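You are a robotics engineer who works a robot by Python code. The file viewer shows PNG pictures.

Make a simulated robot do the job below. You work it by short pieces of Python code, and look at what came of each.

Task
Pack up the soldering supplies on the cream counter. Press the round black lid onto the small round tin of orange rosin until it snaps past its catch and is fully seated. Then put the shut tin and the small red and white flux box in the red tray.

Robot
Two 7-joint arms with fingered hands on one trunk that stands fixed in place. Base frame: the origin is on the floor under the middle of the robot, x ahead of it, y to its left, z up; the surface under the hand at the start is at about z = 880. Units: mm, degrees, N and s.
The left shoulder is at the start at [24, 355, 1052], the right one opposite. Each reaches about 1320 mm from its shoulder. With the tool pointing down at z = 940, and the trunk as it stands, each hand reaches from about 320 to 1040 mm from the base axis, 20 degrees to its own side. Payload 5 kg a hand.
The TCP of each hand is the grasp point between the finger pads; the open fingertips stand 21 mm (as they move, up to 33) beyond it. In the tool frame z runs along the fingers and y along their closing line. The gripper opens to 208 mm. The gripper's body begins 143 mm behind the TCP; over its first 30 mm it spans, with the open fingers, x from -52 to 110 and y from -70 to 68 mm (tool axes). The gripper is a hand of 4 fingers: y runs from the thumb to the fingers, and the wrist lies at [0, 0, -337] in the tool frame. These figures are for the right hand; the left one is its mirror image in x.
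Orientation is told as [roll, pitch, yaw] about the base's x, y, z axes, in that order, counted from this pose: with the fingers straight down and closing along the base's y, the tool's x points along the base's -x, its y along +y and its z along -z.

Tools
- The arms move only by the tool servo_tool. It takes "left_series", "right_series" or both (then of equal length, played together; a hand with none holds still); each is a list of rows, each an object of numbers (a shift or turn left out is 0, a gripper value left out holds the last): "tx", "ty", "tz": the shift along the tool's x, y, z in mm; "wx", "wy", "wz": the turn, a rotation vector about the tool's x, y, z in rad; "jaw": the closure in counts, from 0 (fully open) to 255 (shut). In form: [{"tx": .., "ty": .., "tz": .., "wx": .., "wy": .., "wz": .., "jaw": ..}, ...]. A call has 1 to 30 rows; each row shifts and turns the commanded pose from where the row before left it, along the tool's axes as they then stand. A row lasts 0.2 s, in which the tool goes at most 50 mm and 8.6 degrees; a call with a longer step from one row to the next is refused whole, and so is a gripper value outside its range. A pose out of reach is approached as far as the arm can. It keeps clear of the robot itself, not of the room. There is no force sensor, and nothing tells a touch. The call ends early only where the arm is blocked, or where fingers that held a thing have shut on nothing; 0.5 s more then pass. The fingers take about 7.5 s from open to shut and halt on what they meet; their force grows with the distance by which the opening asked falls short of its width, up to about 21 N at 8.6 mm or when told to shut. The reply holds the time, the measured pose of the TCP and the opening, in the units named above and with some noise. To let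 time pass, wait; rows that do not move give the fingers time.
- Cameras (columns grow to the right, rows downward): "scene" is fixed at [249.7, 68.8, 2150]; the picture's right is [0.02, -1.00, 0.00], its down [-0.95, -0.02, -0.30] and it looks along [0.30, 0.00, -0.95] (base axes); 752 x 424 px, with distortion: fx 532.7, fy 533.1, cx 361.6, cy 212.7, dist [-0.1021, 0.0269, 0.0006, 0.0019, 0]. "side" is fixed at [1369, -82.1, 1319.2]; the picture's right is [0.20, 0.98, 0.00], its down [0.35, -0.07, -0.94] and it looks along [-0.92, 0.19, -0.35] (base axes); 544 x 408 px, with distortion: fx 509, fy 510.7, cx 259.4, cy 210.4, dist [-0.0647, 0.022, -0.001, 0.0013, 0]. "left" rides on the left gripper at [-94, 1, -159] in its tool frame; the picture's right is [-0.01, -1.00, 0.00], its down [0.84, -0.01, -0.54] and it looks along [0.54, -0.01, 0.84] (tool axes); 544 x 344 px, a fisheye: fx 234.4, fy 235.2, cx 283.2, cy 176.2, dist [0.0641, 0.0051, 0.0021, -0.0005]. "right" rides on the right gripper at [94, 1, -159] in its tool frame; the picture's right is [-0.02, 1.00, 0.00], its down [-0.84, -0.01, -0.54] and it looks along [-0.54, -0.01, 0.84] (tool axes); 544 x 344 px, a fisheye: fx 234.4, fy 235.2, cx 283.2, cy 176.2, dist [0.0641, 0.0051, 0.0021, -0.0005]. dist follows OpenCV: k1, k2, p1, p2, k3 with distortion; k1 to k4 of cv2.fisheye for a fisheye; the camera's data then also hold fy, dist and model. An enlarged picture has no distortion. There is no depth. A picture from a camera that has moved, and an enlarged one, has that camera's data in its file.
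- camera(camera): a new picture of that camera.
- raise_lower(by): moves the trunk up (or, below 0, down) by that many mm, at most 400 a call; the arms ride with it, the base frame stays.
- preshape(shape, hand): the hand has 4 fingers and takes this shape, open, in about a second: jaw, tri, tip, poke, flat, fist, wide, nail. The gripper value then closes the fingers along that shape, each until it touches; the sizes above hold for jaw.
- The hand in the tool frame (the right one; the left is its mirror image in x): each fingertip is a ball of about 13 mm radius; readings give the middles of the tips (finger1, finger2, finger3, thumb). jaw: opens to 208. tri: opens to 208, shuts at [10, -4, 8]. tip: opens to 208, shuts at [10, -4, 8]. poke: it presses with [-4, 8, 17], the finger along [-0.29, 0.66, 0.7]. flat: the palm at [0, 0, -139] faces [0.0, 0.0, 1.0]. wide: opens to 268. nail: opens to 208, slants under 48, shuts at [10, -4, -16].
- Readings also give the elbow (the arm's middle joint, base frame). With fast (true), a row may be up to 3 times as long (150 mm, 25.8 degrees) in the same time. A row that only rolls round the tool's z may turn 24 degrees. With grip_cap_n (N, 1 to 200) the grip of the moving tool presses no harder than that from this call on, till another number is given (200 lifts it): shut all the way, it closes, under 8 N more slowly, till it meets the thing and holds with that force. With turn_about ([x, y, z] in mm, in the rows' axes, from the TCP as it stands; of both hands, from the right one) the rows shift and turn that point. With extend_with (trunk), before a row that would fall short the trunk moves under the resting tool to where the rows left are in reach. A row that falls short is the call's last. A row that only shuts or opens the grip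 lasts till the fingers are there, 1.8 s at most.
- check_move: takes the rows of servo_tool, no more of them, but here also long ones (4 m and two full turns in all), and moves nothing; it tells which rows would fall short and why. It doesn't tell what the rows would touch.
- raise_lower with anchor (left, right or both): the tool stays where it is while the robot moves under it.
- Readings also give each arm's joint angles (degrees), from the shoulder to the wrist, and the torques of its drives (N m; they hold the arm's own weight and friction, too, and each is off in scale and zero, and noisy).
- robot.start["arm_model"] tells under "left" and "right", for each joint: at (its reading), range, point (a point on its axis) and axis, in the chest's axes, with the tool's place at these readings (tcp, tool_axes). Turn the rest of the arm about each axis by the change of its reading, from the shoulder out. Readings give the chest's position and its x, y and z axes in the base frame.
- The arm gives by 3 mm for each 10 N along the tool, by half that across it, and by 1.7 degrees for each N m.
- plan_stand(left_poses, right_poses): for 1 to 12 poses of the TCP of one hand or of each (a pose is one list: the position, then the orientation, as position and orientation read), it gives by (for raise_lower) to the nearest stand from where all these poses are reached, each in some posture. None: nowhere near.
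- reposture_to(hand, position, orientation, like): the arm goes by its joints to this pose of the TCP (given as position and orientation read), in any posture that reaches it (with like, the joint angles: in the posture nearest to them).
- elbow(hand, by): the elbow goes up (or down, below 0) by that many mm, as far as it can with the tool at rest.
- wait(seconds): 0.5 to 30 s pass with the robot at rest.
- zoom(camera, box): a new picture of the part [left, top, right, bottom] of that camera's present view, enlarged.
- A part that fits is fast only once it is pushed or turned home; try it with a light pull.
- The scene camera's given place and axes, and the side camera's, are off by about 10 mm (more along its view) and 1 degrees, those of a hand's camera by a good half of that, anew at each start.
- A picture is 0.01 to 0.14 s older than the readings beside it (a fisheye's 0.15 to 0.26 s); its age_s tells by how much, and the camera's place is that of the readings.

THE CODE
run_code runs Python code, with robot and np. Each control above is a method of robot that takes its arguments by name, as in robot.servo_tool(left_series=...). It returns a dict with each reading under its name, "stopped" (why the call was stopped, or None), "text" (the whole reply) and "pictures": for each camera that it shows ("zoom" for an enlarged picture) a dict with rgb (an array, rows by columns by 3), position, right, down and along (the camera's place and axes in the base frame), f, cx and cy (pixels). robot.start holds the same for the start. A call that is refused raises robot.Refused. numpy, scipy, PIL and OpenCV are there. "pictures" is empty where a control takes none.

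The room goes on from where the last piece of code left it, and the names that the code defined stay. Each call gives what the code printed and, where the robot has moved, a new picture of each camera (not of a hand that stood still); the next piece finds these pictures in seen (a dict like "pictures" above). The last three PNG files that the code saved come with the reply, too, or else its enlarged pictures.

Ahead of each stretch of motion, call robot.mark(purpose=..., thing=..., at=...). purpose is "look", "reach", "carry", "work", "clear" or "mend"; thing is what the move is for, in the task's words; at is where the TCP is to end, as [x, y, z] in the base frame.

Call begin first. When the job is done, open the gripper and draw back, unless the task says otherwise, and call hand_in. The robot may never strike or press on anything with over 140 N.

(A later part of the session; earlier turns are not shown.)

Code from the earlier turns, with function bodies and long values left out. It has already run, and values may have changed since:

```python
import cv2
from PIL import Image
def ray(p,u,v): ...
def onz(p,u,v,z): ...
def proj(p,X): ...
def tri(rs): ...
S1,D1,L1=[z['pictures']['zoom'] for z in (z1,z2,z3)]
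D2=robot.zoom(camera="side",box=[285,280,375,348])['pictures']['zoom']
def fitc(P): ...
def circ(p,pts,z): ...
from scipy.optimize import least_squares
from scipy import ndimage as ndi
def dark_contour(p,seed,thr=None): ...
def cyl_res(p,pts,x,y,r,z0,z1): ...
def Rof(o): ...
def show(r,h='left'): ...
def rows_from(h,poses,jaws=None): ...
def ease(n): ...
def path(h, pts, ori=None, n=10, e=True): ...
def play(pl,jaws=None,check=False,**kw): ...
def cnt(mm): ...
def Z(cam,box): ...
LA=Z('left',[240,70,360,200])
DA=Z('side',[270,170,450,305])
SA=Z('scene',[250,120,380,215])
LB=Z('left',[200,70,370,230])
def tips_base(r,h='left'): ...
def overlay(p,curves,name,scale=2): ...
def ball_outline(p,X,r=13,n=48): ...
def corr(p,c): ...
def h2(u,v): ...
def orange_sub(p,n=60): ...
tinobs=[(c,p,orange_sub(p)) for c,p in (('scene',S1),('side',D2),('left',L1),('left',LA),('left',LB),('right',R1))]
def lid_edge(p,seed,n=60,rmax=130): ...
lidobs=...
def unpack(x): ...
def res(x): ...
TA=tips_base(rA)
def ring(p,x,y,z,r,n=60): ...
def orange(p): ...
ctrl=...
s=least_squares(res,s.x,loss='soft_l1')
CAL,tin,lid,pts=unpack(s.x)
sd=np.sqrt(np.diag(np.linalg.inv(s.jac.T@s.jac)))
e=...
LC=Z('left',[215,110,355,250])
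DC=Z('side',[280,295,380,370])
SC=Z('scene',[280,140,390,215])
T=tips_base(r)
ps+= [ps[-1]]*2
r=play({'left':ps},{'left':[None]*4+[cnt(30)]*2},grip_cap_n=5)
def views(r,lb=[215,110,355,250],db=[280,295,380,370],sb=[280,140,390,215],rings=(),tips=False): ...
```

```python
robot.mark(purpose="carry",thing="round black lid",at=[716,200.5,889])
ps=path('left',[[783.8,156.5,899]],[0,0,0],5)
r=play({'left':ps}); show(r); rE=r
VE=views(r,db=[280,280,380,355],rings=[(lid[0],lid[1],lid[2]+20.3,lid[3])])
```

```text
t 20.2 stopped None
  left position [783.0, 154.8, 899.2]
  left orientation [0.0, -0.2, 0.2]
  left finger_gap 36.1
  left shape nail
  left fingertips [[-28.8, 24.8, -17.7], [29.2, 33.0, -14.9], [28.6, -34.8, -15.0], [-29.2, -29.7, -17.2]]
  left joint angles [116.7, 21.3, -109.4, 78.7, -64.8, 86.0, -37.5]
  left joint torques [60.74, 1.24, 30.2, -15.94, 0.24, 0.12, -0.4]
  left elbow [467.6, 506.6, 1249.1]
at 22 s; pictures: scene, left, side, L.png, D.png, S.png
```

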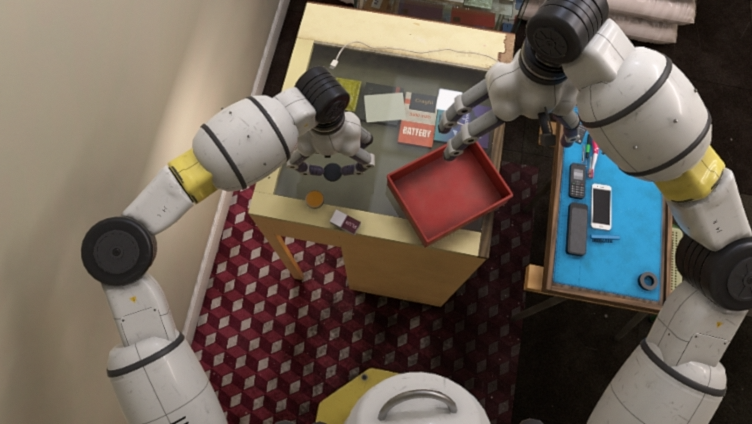

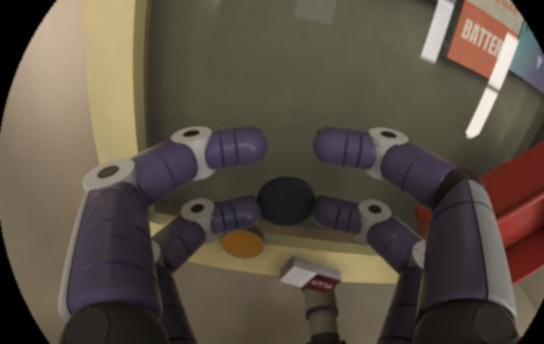

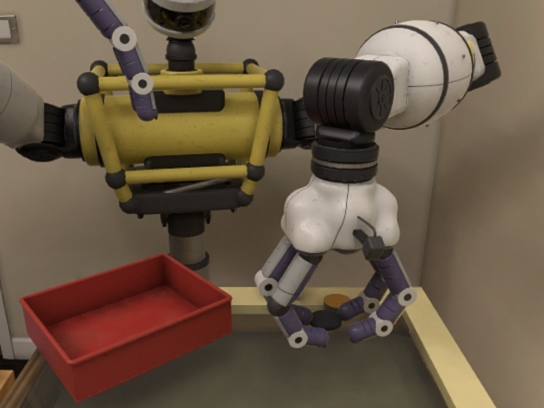

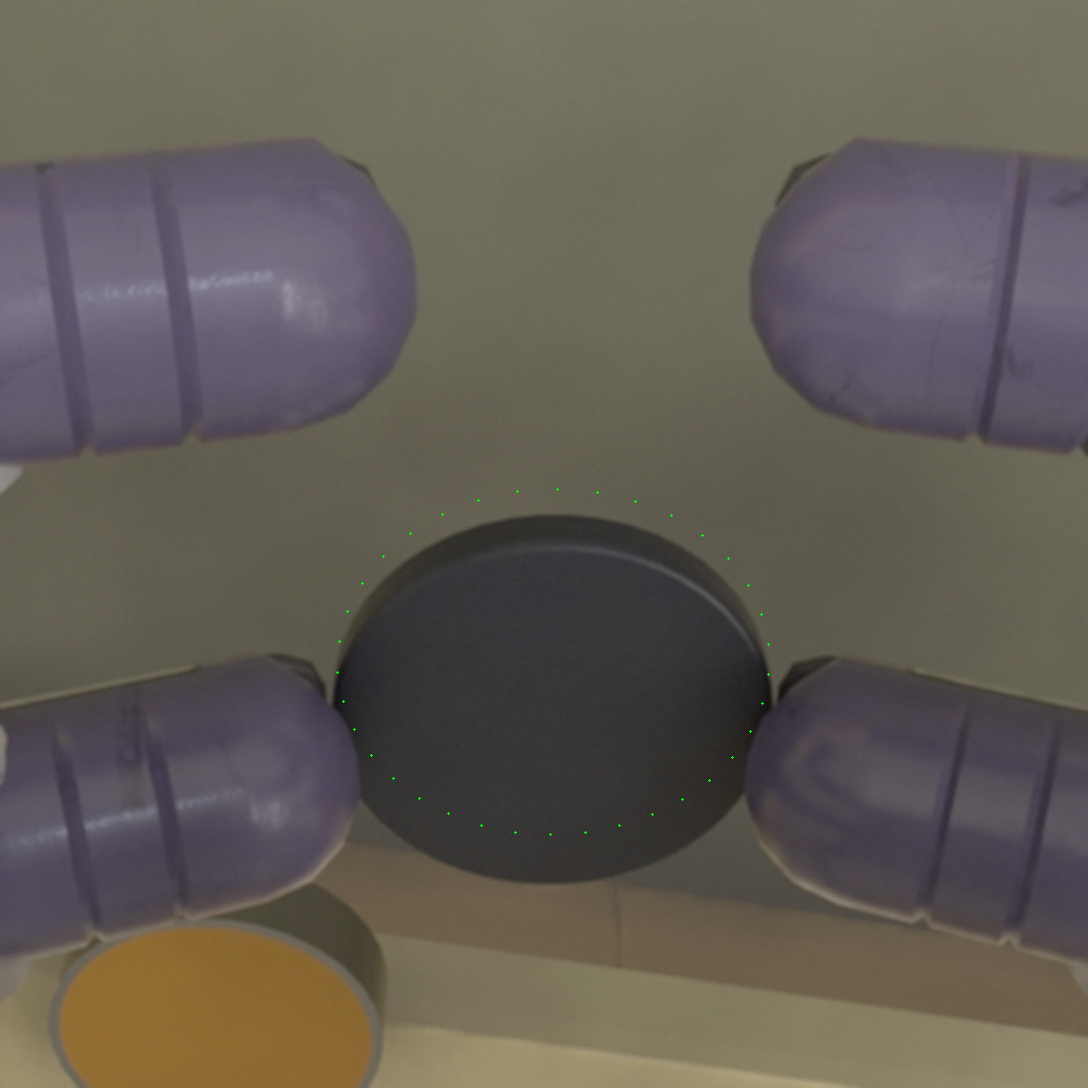

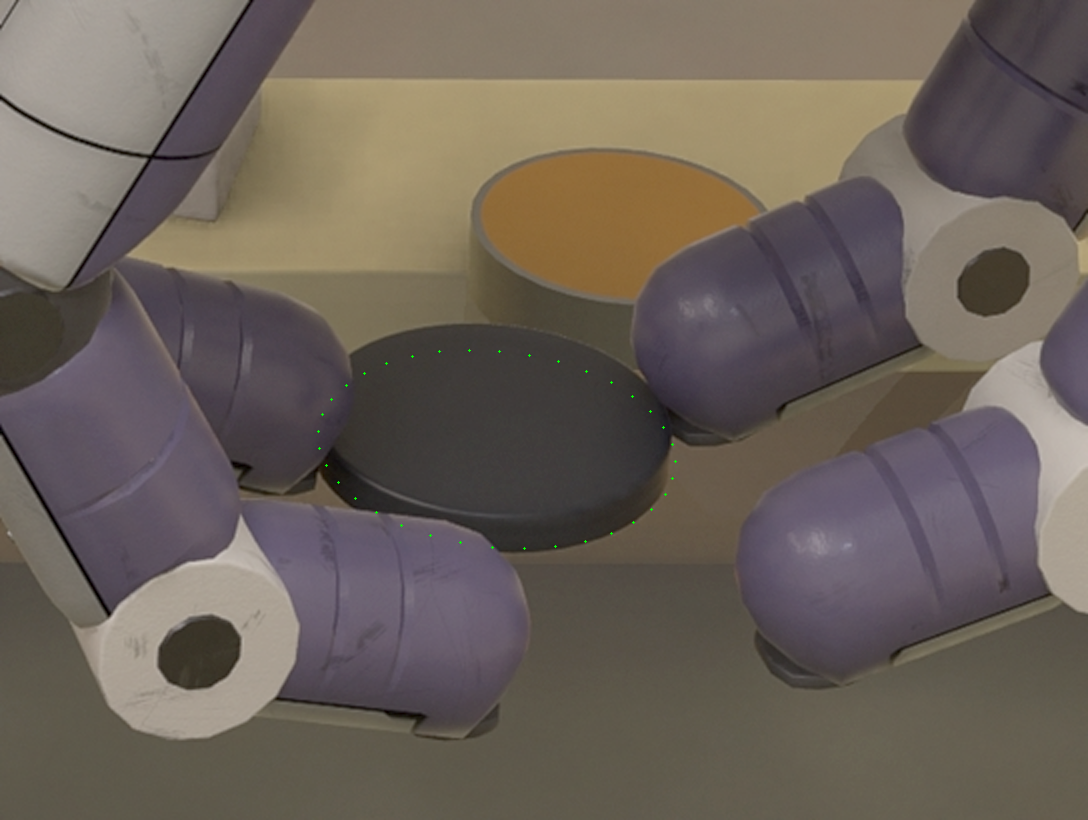

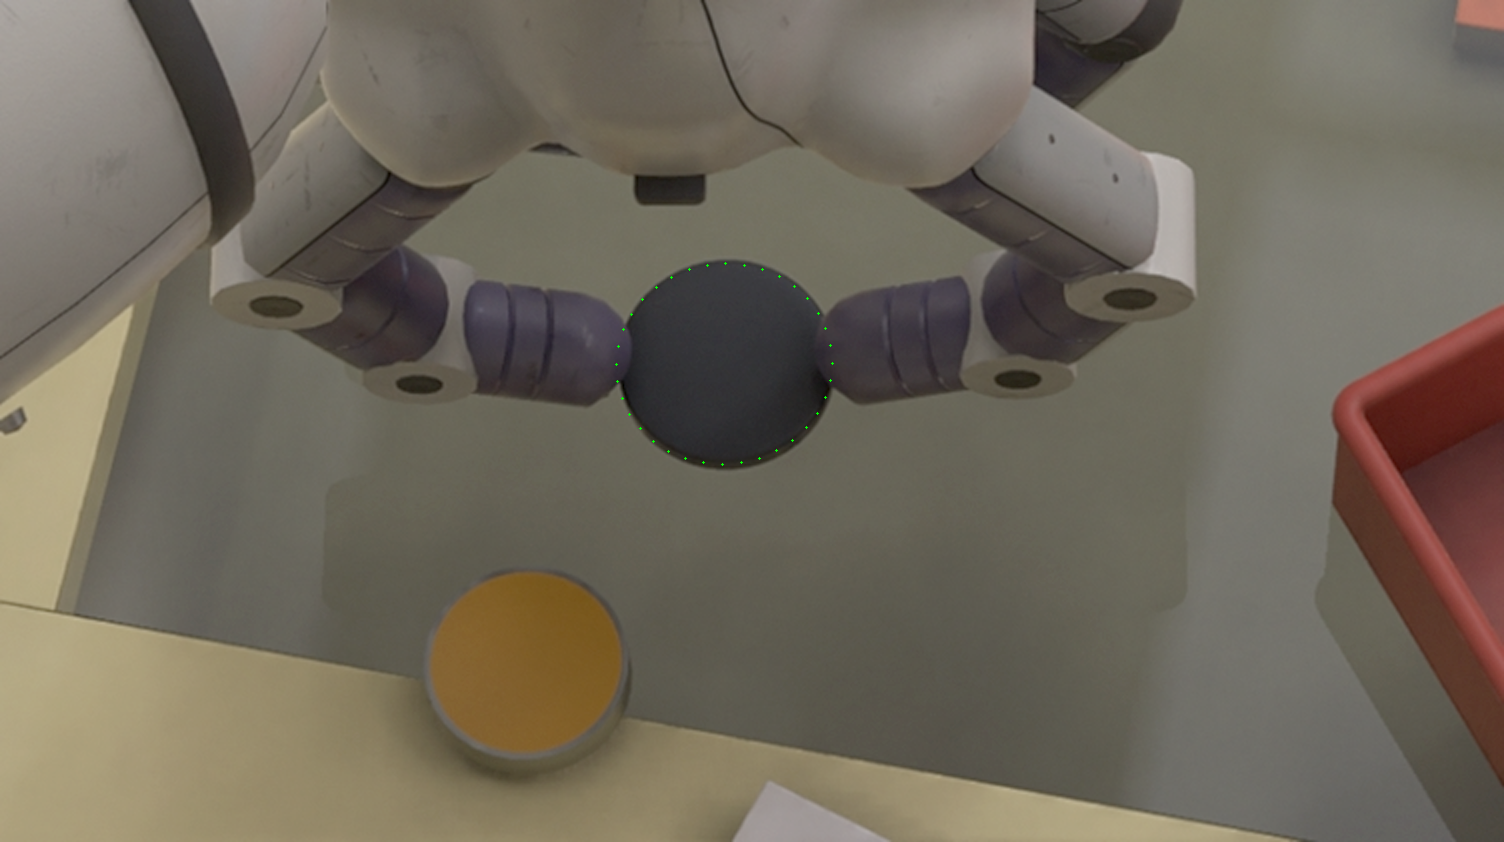

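```python
ps=path('left',[[730,192,902],[716.3,201.4,902],[716.3,201.4,893.3]],[0,0,0],9)
r=play({'left':ps}); show(r); rF=r
VF=views(r,db=[292,268,383,336],sb=[255,160,380,231],rings=[(tin[0],tin[1],895,lid[3]),(tin[0],tin[1],900.3,lid[3])])
```

```text
t 25.8 stopped None
  left position [714.7, 201.8, 893.1]
  left orientation [0.0, -0.2, 0.2]
  left finger_gap 36.1
  left shape nail
  left fingertips [[-28.8, 24.8, -17.7], [29.2, 33.0, -14.9], [28.6, -34.8, -15.0], [-29.2, -29.7, -17.2]]
  left joint angles [119.8, 29.8, -110.4, 92.7, -65.5, 84.2, -32.7]
  left joint torques [54.99, -1.78, 31.56, -16.38, 0.33, 0.17, -0.34]
  left elbow [432.3, 579.5, 1261.3]
at 27 s; pictures: scene, left, side, L.png, D.png, S.png
```

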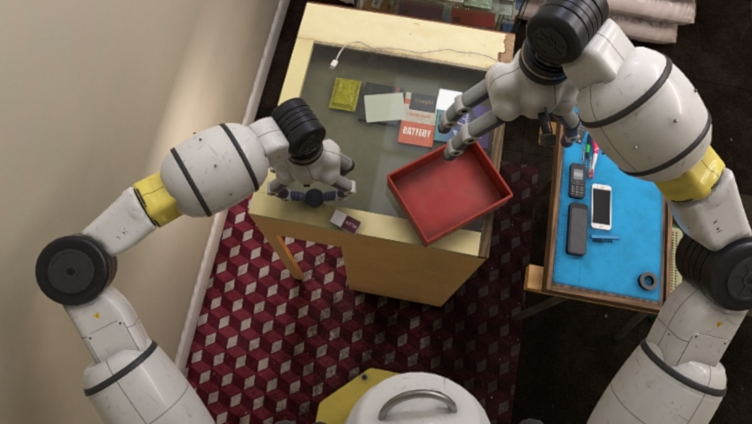

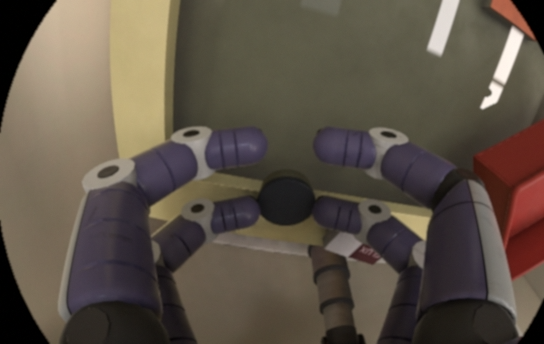

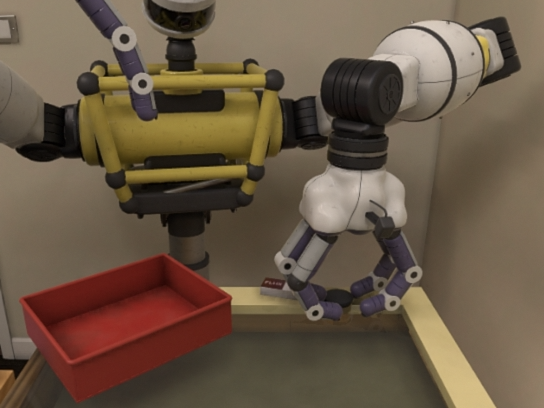

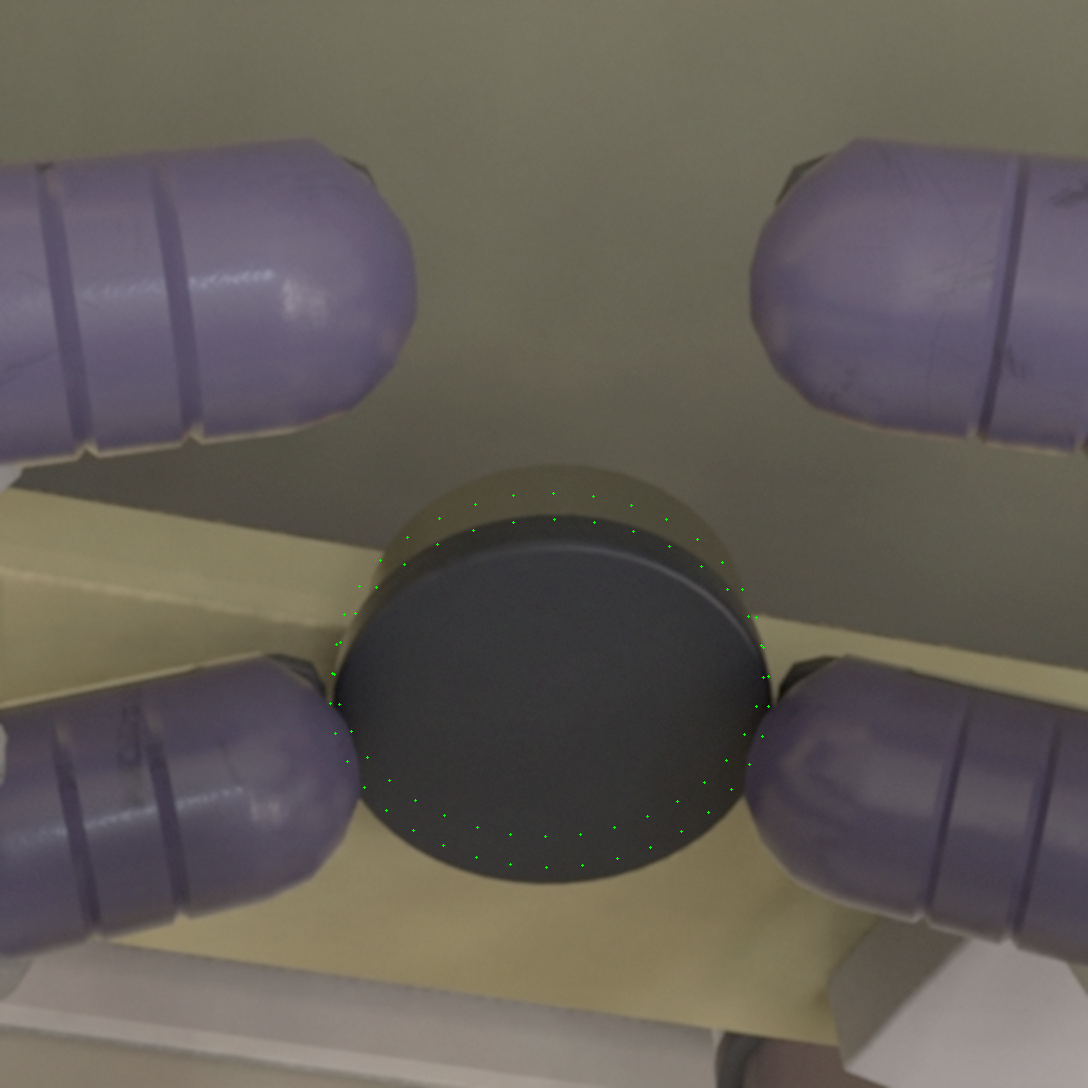

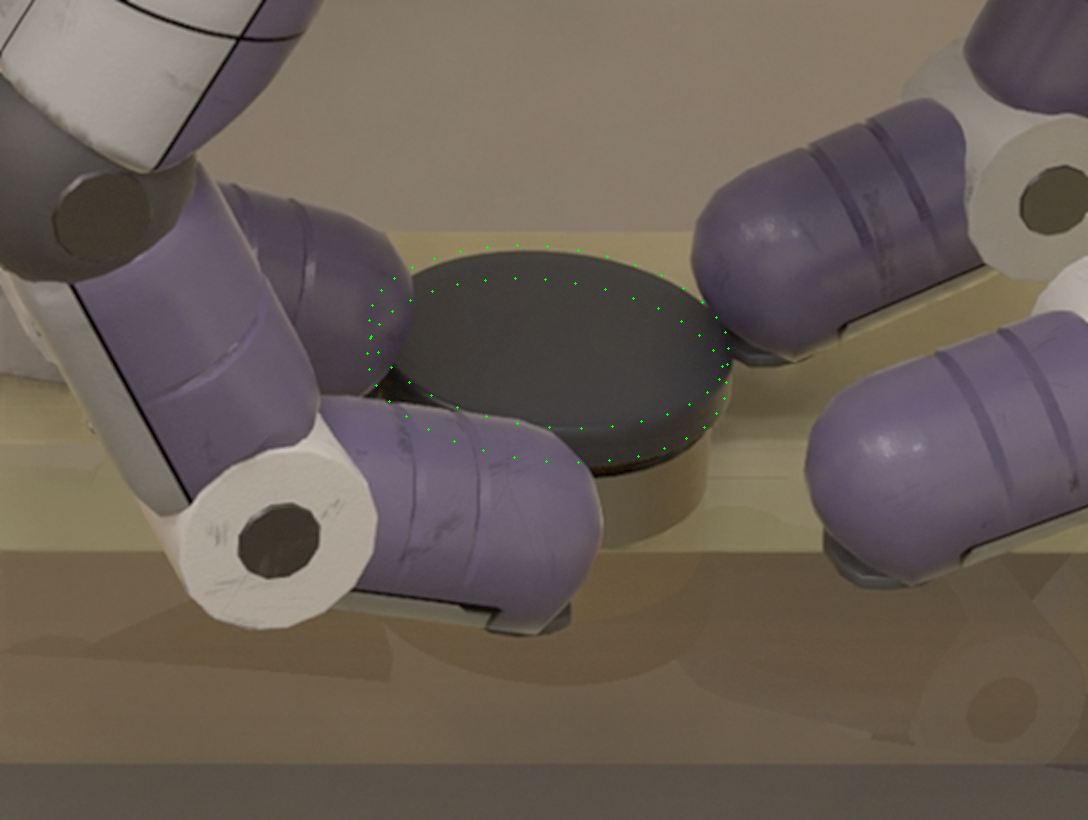

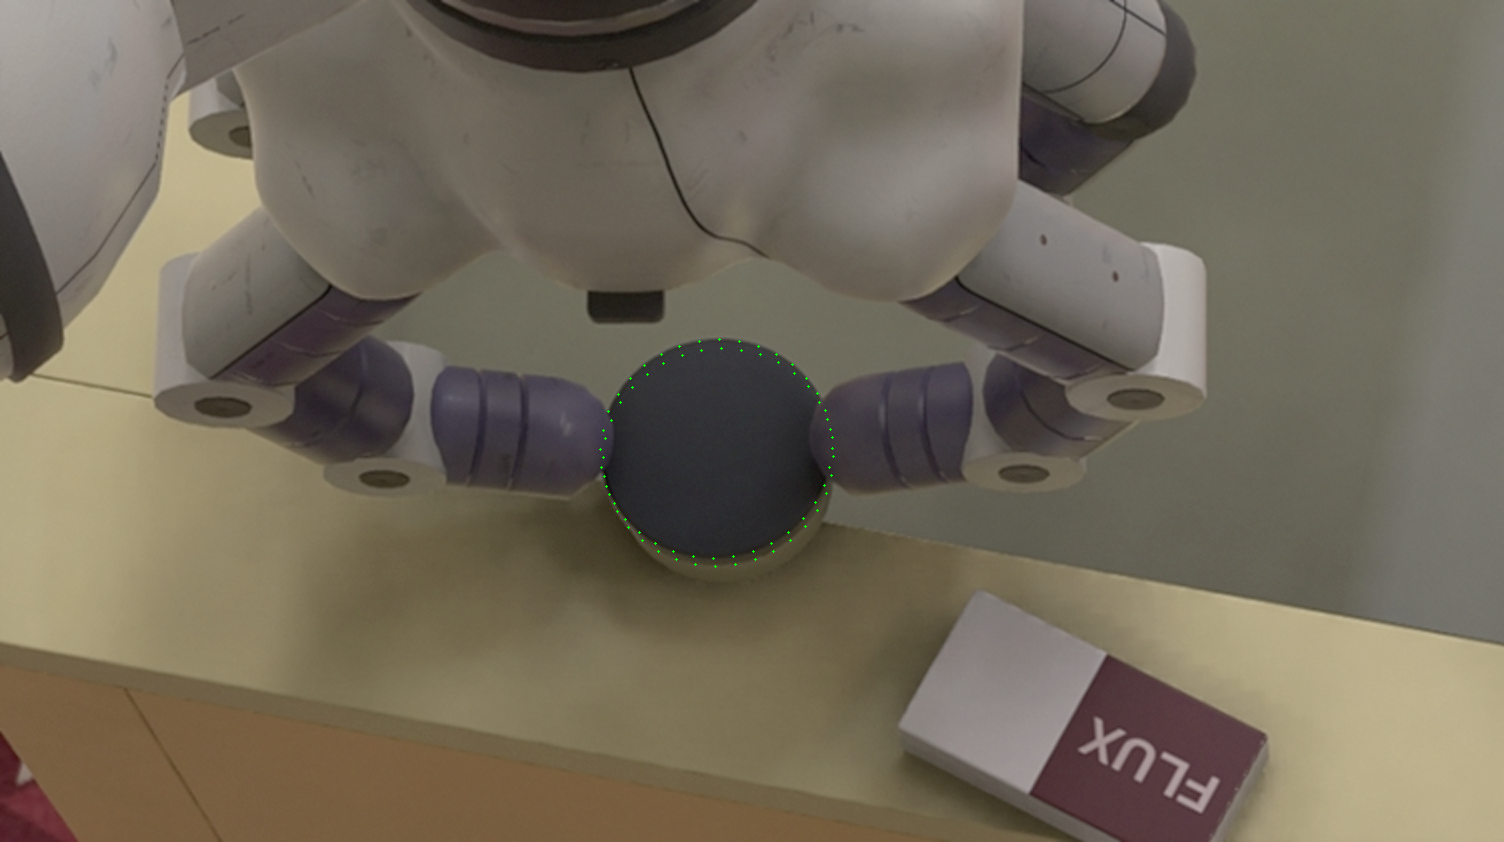

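```python
def sil(p,x,y,r,z0,z1,angs):
    a=np.linspace(0,2*np.pi,720,endpoint=False)
    X=np.r_[np.c_[x+r*np.cos(a),y+r*np.sin(a),np.full(720,z0)],np.c_[x+r*np.cos(a),y+r*np.sin(a),np.full(720,z1)]]
    U=proj(p,X); out=[]
    for t in np.radians(angs):
        d=np.array([np.cos(t),np.sin(t)]); out.append((U[np.argmax(U@d)],d))
    return out
def edges(p,S,w=4):
    im=cv2.GaussianBlur(p['rgb'].astype(float),(0,0),0.7); s=(im[...,0]+im[...,1])/2; out=[]
    for q,d in S:
        t=np.arange(-w,w,0.1); P=q+np.outer(t,d)
        v=ndi.map_coordinates(s,[P[:,1],P[:,0]],order=3); out.append(P[np.argmax(np.gradient(v))])
    return np.array(out)
aS=list(range(30,151,6))+list(range(215,326,6)); aD=list(range(250,300,3))+list(range(0,31,5))
eS=edges(VF['S'],sil(VF['S'],tin[0],tin[1],24.5,895,900.3,aS)); eD=edges(VF['D'],sil(VF['D'],tin[0],tin[1]+.4,24.5,894.6,899.9,aD))
f=least_squares(lambda a:np.r_[cyl_res(VF['S'],eS,a[0],a[1],24.48,a[2],a[2]+5.2),cyl_res(VF['D'],eD,a[0],a[1],24.48,a[2],a[2]+5.2)],[687,200,895],loss='soft_l1',f_scale=.5)
print(f.x,np.std(f.fun),tin)
# same measure on the start pictures, as a check of the bias
eS0=edges(S1,sil(S1,lid[0],lid[1],24.5,881,886.2,aS)); eD0=edges(D2,sil(D2,lid[0],lid[1],24.5,881,886.2,aD))
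f0=least_squares(lambda a:np.r_[cyl_res(corr(S1,CAL['scene']),edges(corr(S1,CAL['scene']),sil(corr(S1,CAL['scene']),lid[0],lid[1],24.5,881,886.2,aS)),a[0],a[1],24.48,a[2],a[2]+5.2),cyl_res(corr(D2,CAL['side']),edges(corr(D2,CAL['side']),sil(corr(D2,CAL['side']),lid[0],lid[1],24.5,881,886.2,aD)),a[0],a[1],24.48,a[2],a[2]+5.2)],[755,156,881],loss='soft_l1',f_scale=.5,max_nfev=6)
print(f0.x,lid)
```

```text
[687.49 200.35 894.72] 1.146476477977631 [686.96 200.37 891.33  21.54]
[754.9  156.03 880.85] [755.03 156.01 880.89  24.49   5.21]
at 27 s; pictures: none, as the robot has not moved
```

```python
def crop(p,box,curves,name,scale=5,gamma=0.6):
    x0,y0,x1,y1=box
    im=cv2.resize(p['rgb'][y0:y1,x0:x1],None,fx=scale,fy=scale,interpolation=cv2.INTER_CUBIC)
    im=(255*(im/255.)**gamma).astype(np.uint8)
    for c,col in zip(curves,[(0,255,0),(255,0,0),(0,128,255),(255,255,0)]):
        for u,v in c: cv2.circle(im,(int(round((u-x0+.5)*scale-.5)),int(round((v-y0+.5)*scale-.5))),1,col,-1)
    Image.fromarray(im).save(name)
def avgZ(c,b,n=4):
    ps=[Z(c,b) for i in range(n)]; q=corr(ps[0],CAL[c]); q['rgb']=np.mean([p['rgb'] for p in ps],0).round().astype(np.uint8); return q
Sx=avgZ('scene',[255,160,380,231]); Dx=avgZ('side',[292,268,383,336])
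A=range(0,360,5)
crop(Sx,(285,155,435,305),[[q for q,d in sil(Sx,tin[0],tin[1],24.48,894.7,899.9,A)],eS,[q for q,d in sil(Sx,tin[0],tin[1],23,880.5,891.5,A)]],'S.png',6)
crop(Dx,(175,110,385,285),[[q for q,d in sil(Dx,tin[0],tin[1],24.48,894.7,899.9,A)],eD,[q for q,d in sil(Dx,tin[0],tin[1],23,880.5,891.5,A)]],'D.png',5)
print(f.fun)
```

```text
[ 4.34 -2.46 -2.68  0.1   0.07  0.15  0.8   0.65  0.39  0.22  0.24  0.26
 -2.24 -2.35 -2.17 -1.81 -1.45 -1.1  -1.16 -0.93 -0.6   0.2   0.12  0.04
  0.16  0.1   0.14 -0.02 -0.16 -0.29 -0.11 -0.23 -0.34 -0.33 -0.21 -0.39
 -0.35 -0.31 -0.36 -0.29 -1.15 -0.99 -0.94 -0.69 -0.65 -0.51 -0.46 -0.22
  0.01  0.15  0.38  0.51  0.63  0.66  0.78  0.8   1.01  3.12 -3.31  0.13
 -0.25 -0.42 -0.31 -0.21]
at 31 s; pictures: S.png, D.png
```

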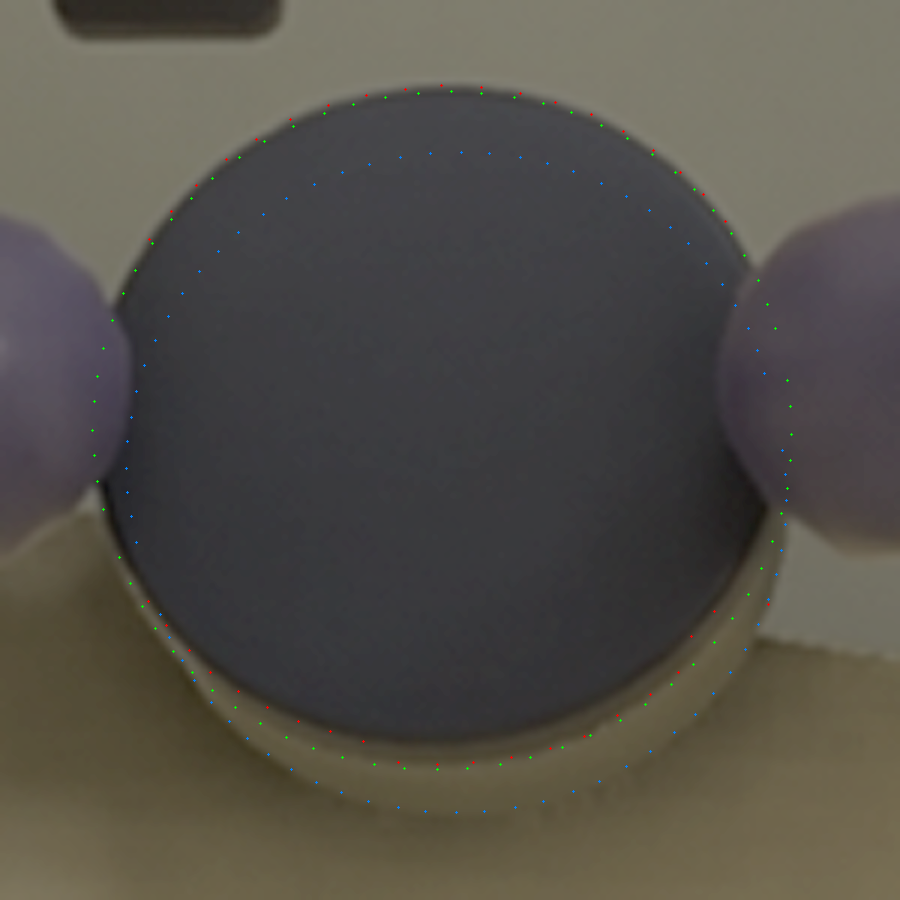

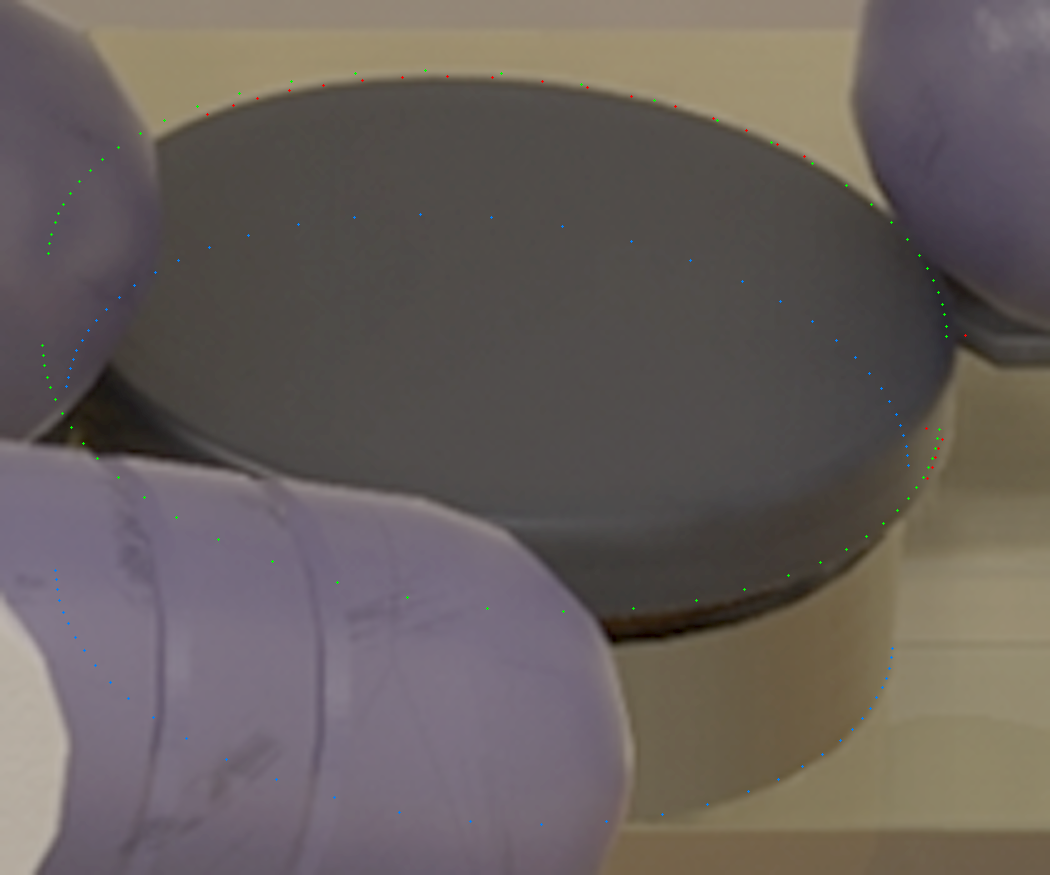

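```python
ps=path('left',[[715.9,201.05,892.3],[715.9,201.05,890],[715.9,201.05,887.3]],[0,0,0],5)
r=play({'left':ps}); show(r); rG=r
def look2(z0,x=None,y=None,n=2):
    x=tin[0] if x is None else x; y=tin[1] if y is None else y
    Sx=avgZ('scene',[255,160,380,231],n); Dx=avgZ('side',[292,268,383,336],n); Lx=avgZ('left',[241,155,332,246],n)
    crop(Sx,(255,135,465,325),[[q for q,d in sil(Sx,x,y,24.48,z0,z0+5.2,A)],[],[q for q,d in sil(Sx,x,y,23,880.5,891.5,A)]],'S.png',4)
    crop(Dx,(155,100,405,300),[[q for q,d in sil(Dx,x,y,24.48,z0,z0+5.2,A)],[],[q for q,d in sil(Dx,x,y,23,880.5,891.5,A)]],'D.png',4)
    crop(Lx,(0,0,544,544),[],'L.png',1.5)
    return Sx,Dx,Lx
VG=look2(888.7)
```

```text
t 34.3 stopped None
  left position [715.6, 201.1, 887.5]
  left orientation [-0.1, -0.1, 0.2]
  left finger_gap 36.2
  left shape nail
  left fingertips [[-28.8, 24.8, -17.7], [28.7, 32.9, -15.9], [29.5, -33.9, -16.3], [-29.2, -29.7, -17.2]]
  left joint angles [119.5, 29.8, -110.4, 93.0, -65.7, 83.9, -32.4]
  left joint torques [52.67, -2.55, 29.62, -15.57, 0.24, 0.28, -0.44]
  left elbow [432.8, 578.7, 1260.2]
at 36 s; pictures: scene, left, side, S.png, D.png, L.png
```

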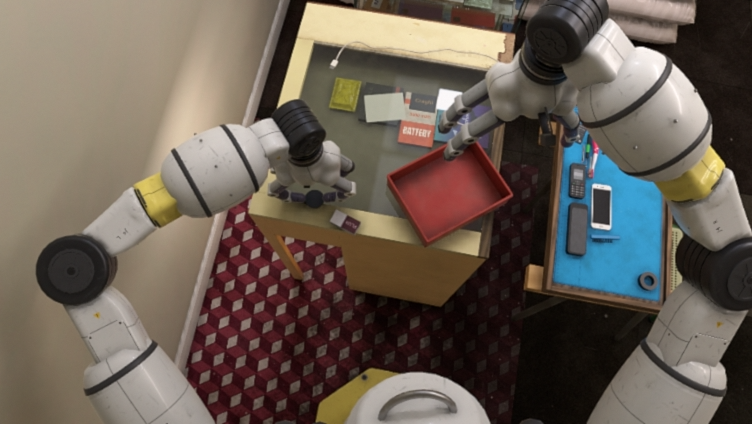

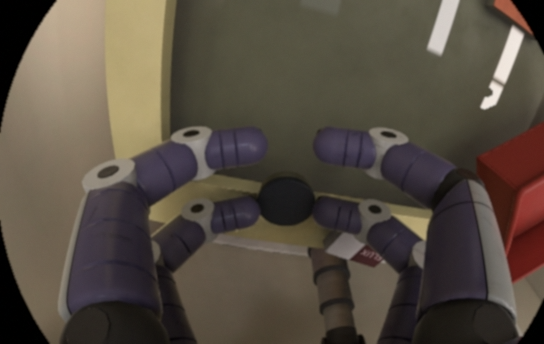

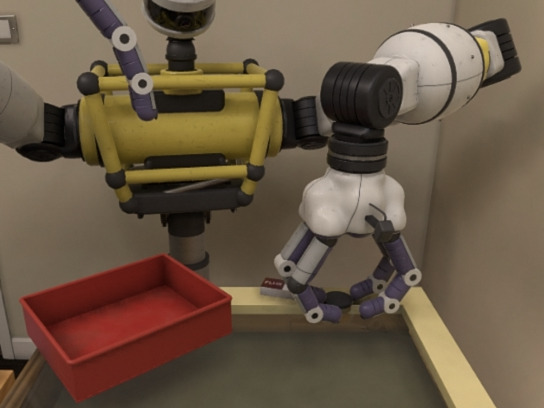

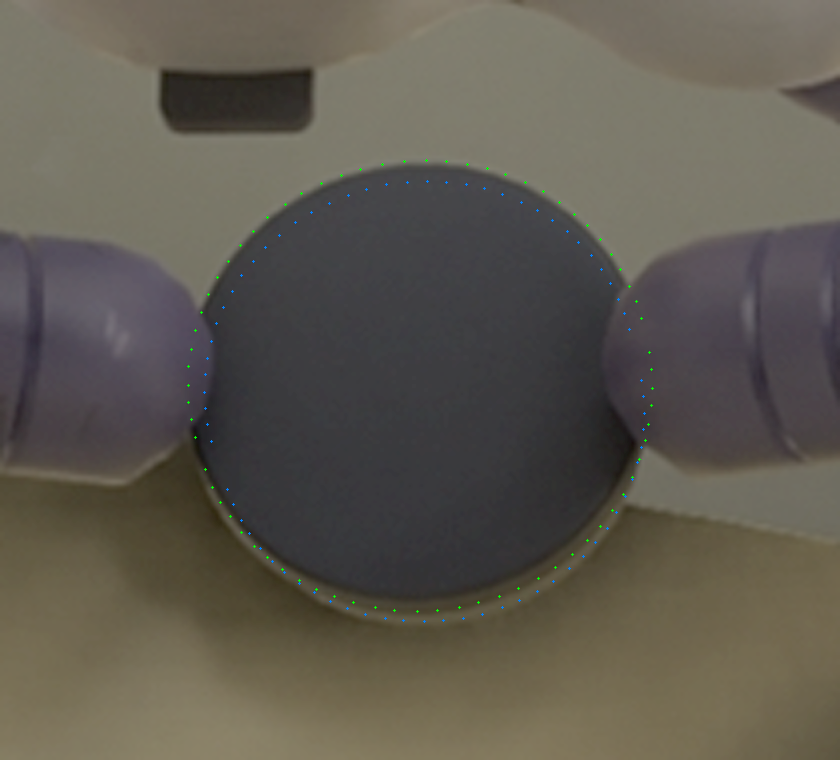

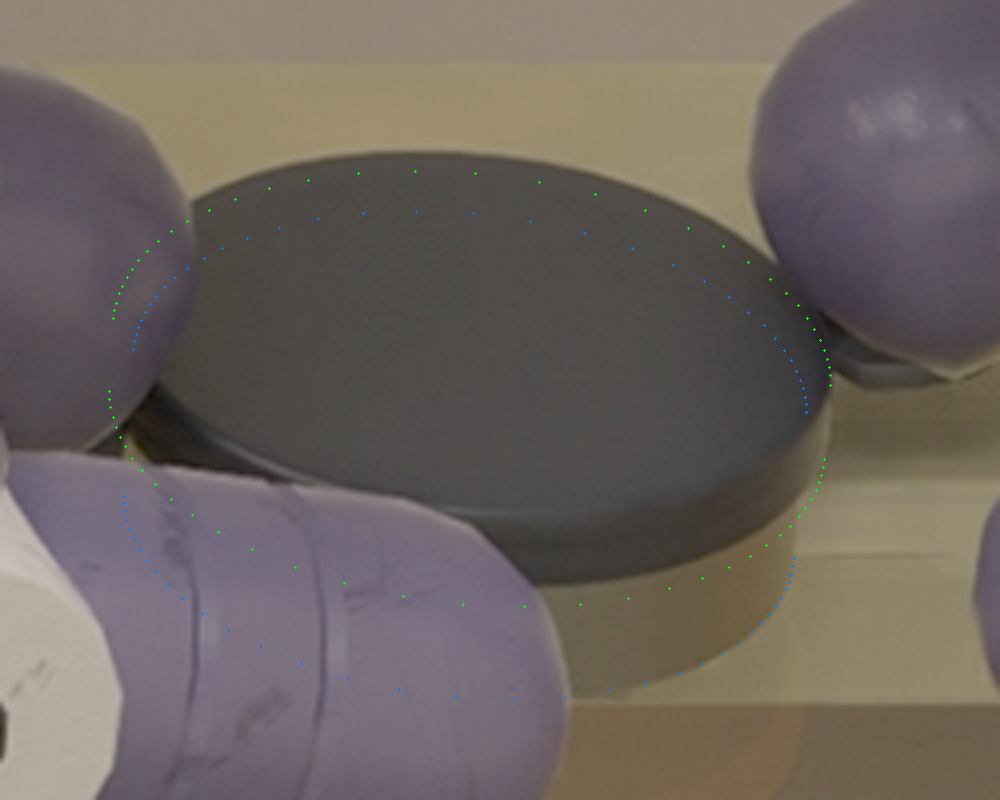

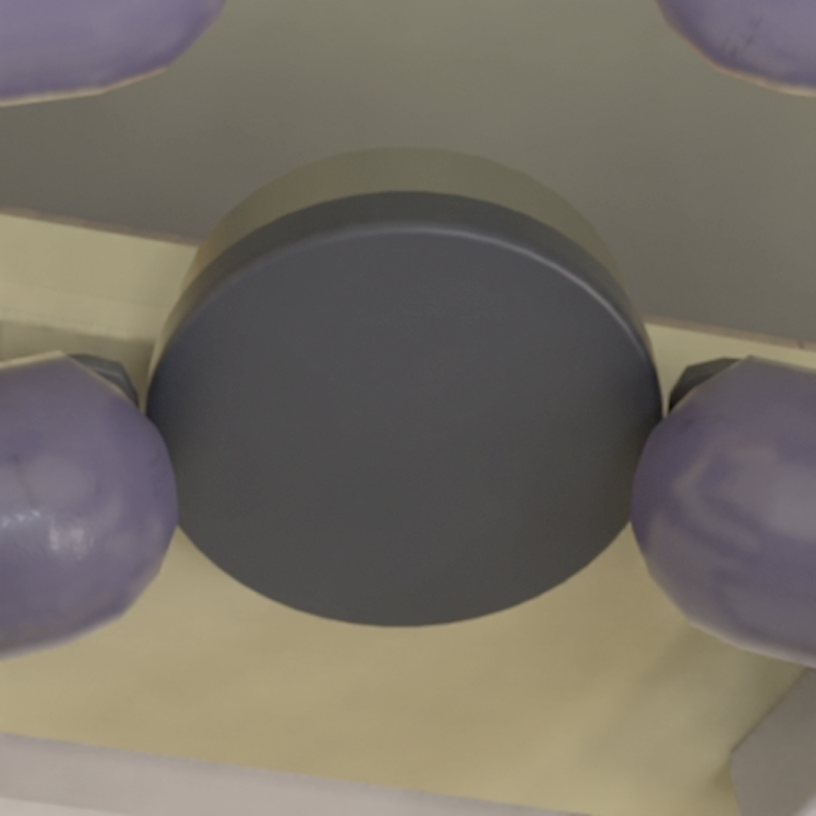

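```python
robot.mark(purpose="work",thing="round black lid",at=[716,201,882])
ps=path('left',[[716.2,201.05,882.3]],[0,0,0],4)
r=play({'left':ps},grip_cap_n=10); show(r); rH=r
VH=look2(888.7)
```

```text
t 37.8 stopped None
  left position [715.4, 200.8, 885.3]
  left orientation [-0.1, 0.3, 0.1]
  left finger_gap 34.6
  left shape nail
  left fingertips [[-28.9, 21.6, -18.1], [28.7, 32.9, -15.9], [29.5, -33.9, -16.3], [-29.4, -26.6, -18.5]]
  left joint angles [119.2, 29.7, -110.4, 92.7, -65.6, 84.0, -32.6]
  left joint torques [49.28, -3.08, 27.26, -13.14, 0.03, -0.19, -0.47]
  left elbow [434.6, 580.0, 1259.4]
at 38 s; pictures: scene, side, S.png, D.png, L.png
```

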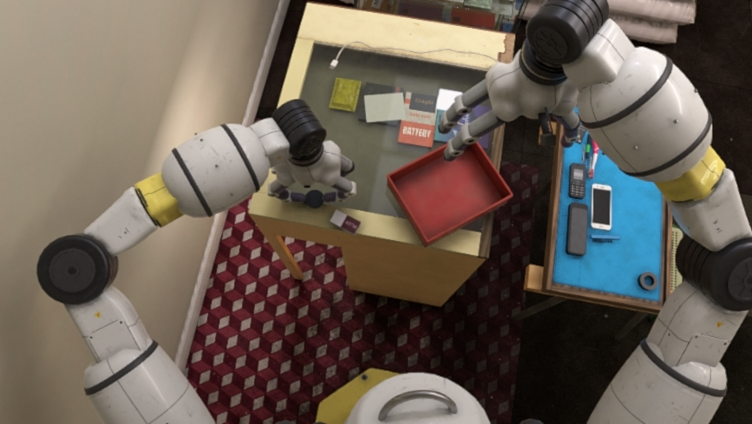

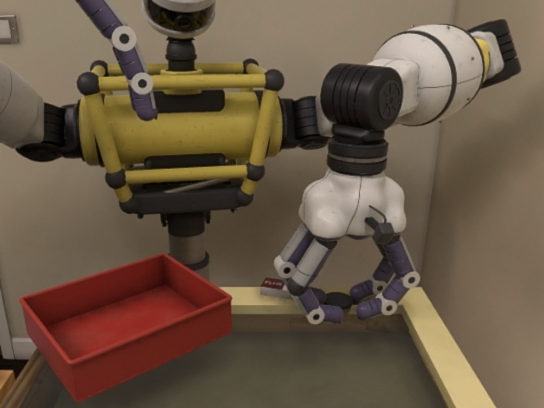

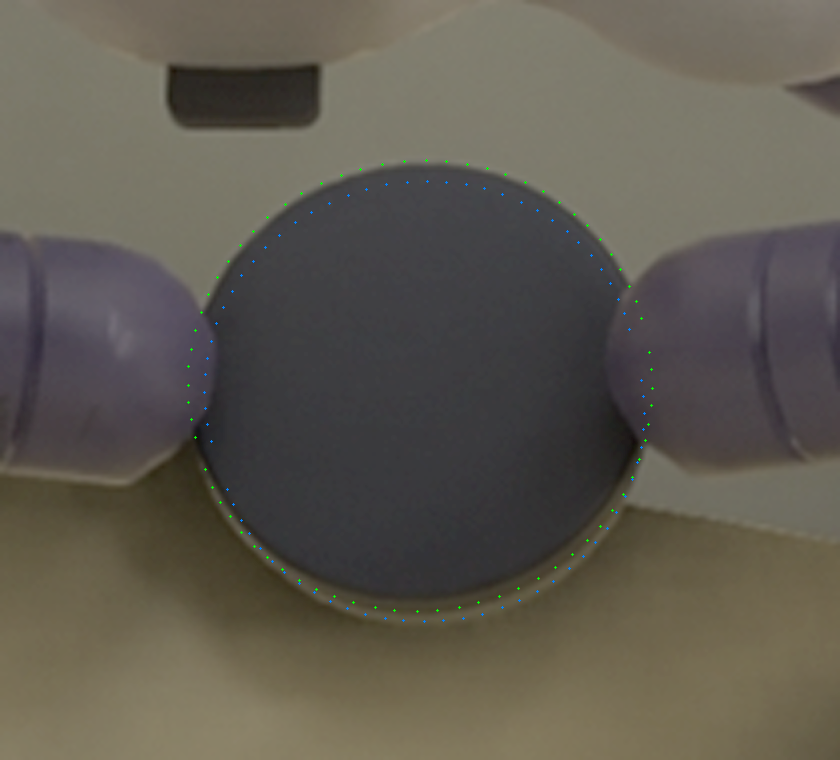

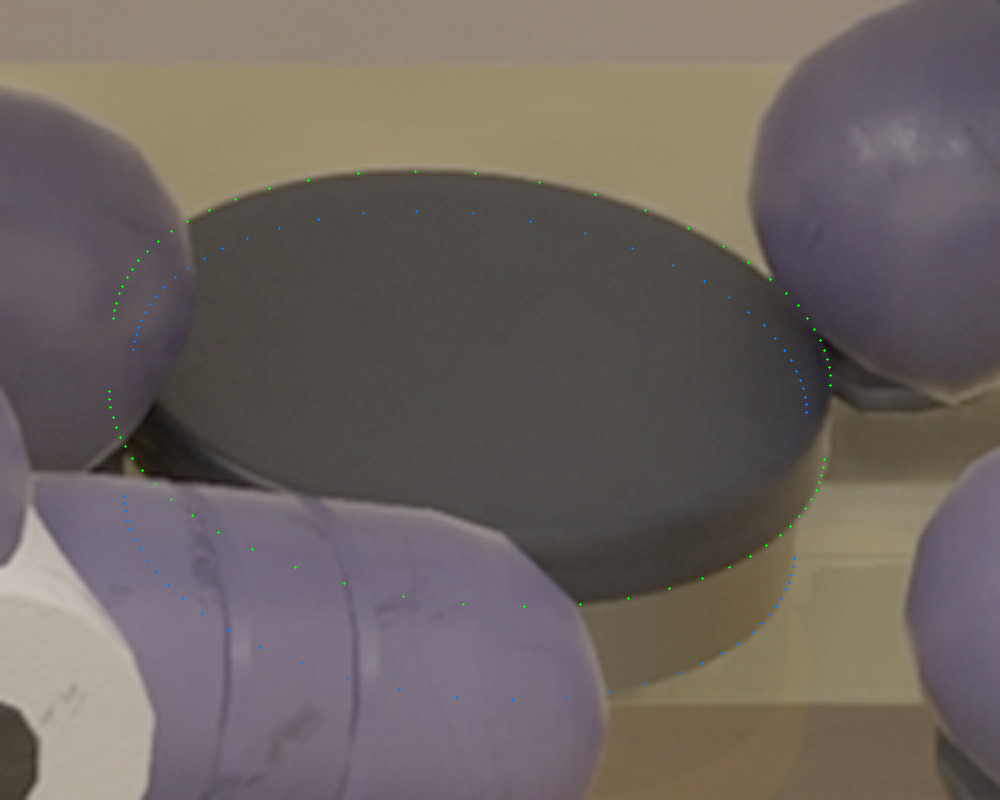

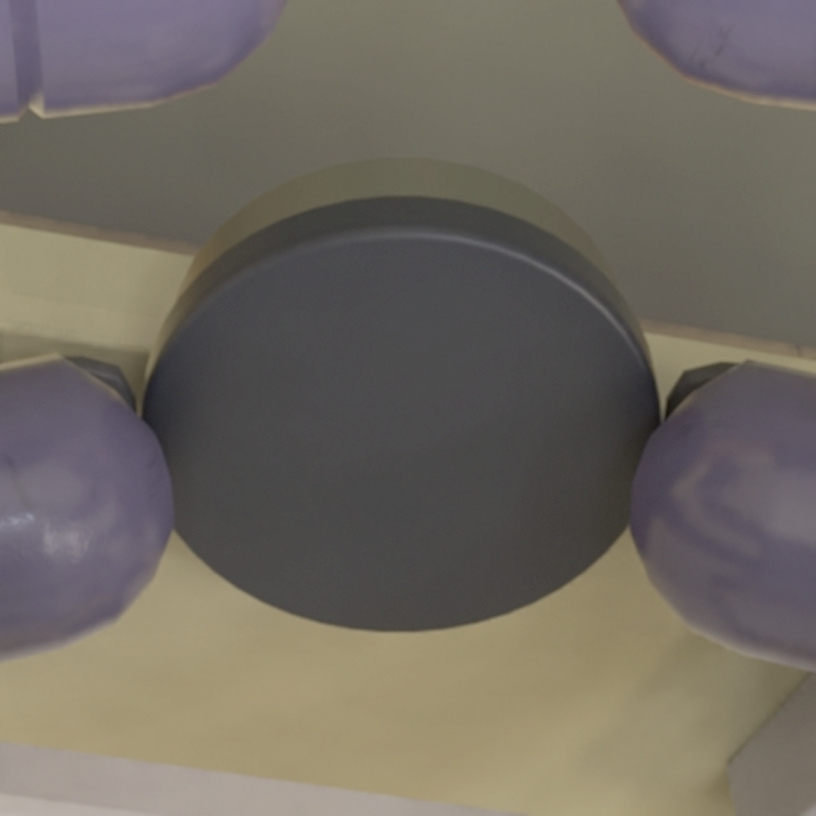

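```python
ps=path('left',[[716.2,201.05,876.0]],[0,0,0],4)
r=play({'left':ps}); show(r); rI=r
VI=look2(888.7)
```

```text
t 38.7 stopped None
  left position [715.1, 200.0, 884.5]
  left orientation [-0.1, 0.5, 0.1]
  left finger_gap 35.3
  left shape nail
  left fingertips [[-28.9, 21.6, -18.1], [28.8, 33.7, -17.5], [28.8, -34.2, -16.9], [-29.4, -26.6, -18.5]]
  left joint angles [118.9, 29.6, -110.3, 92.5, -65.6, 84.0, -32.8]
  left joint torques [43.79, -3.97, 23.71, -12.39, 0.07, -0.38, -0.36]
  left elbow [436.3, 574.2, 1257.0]
at 39 s; pictures: scene, side, S.png, D.png, L.png
```

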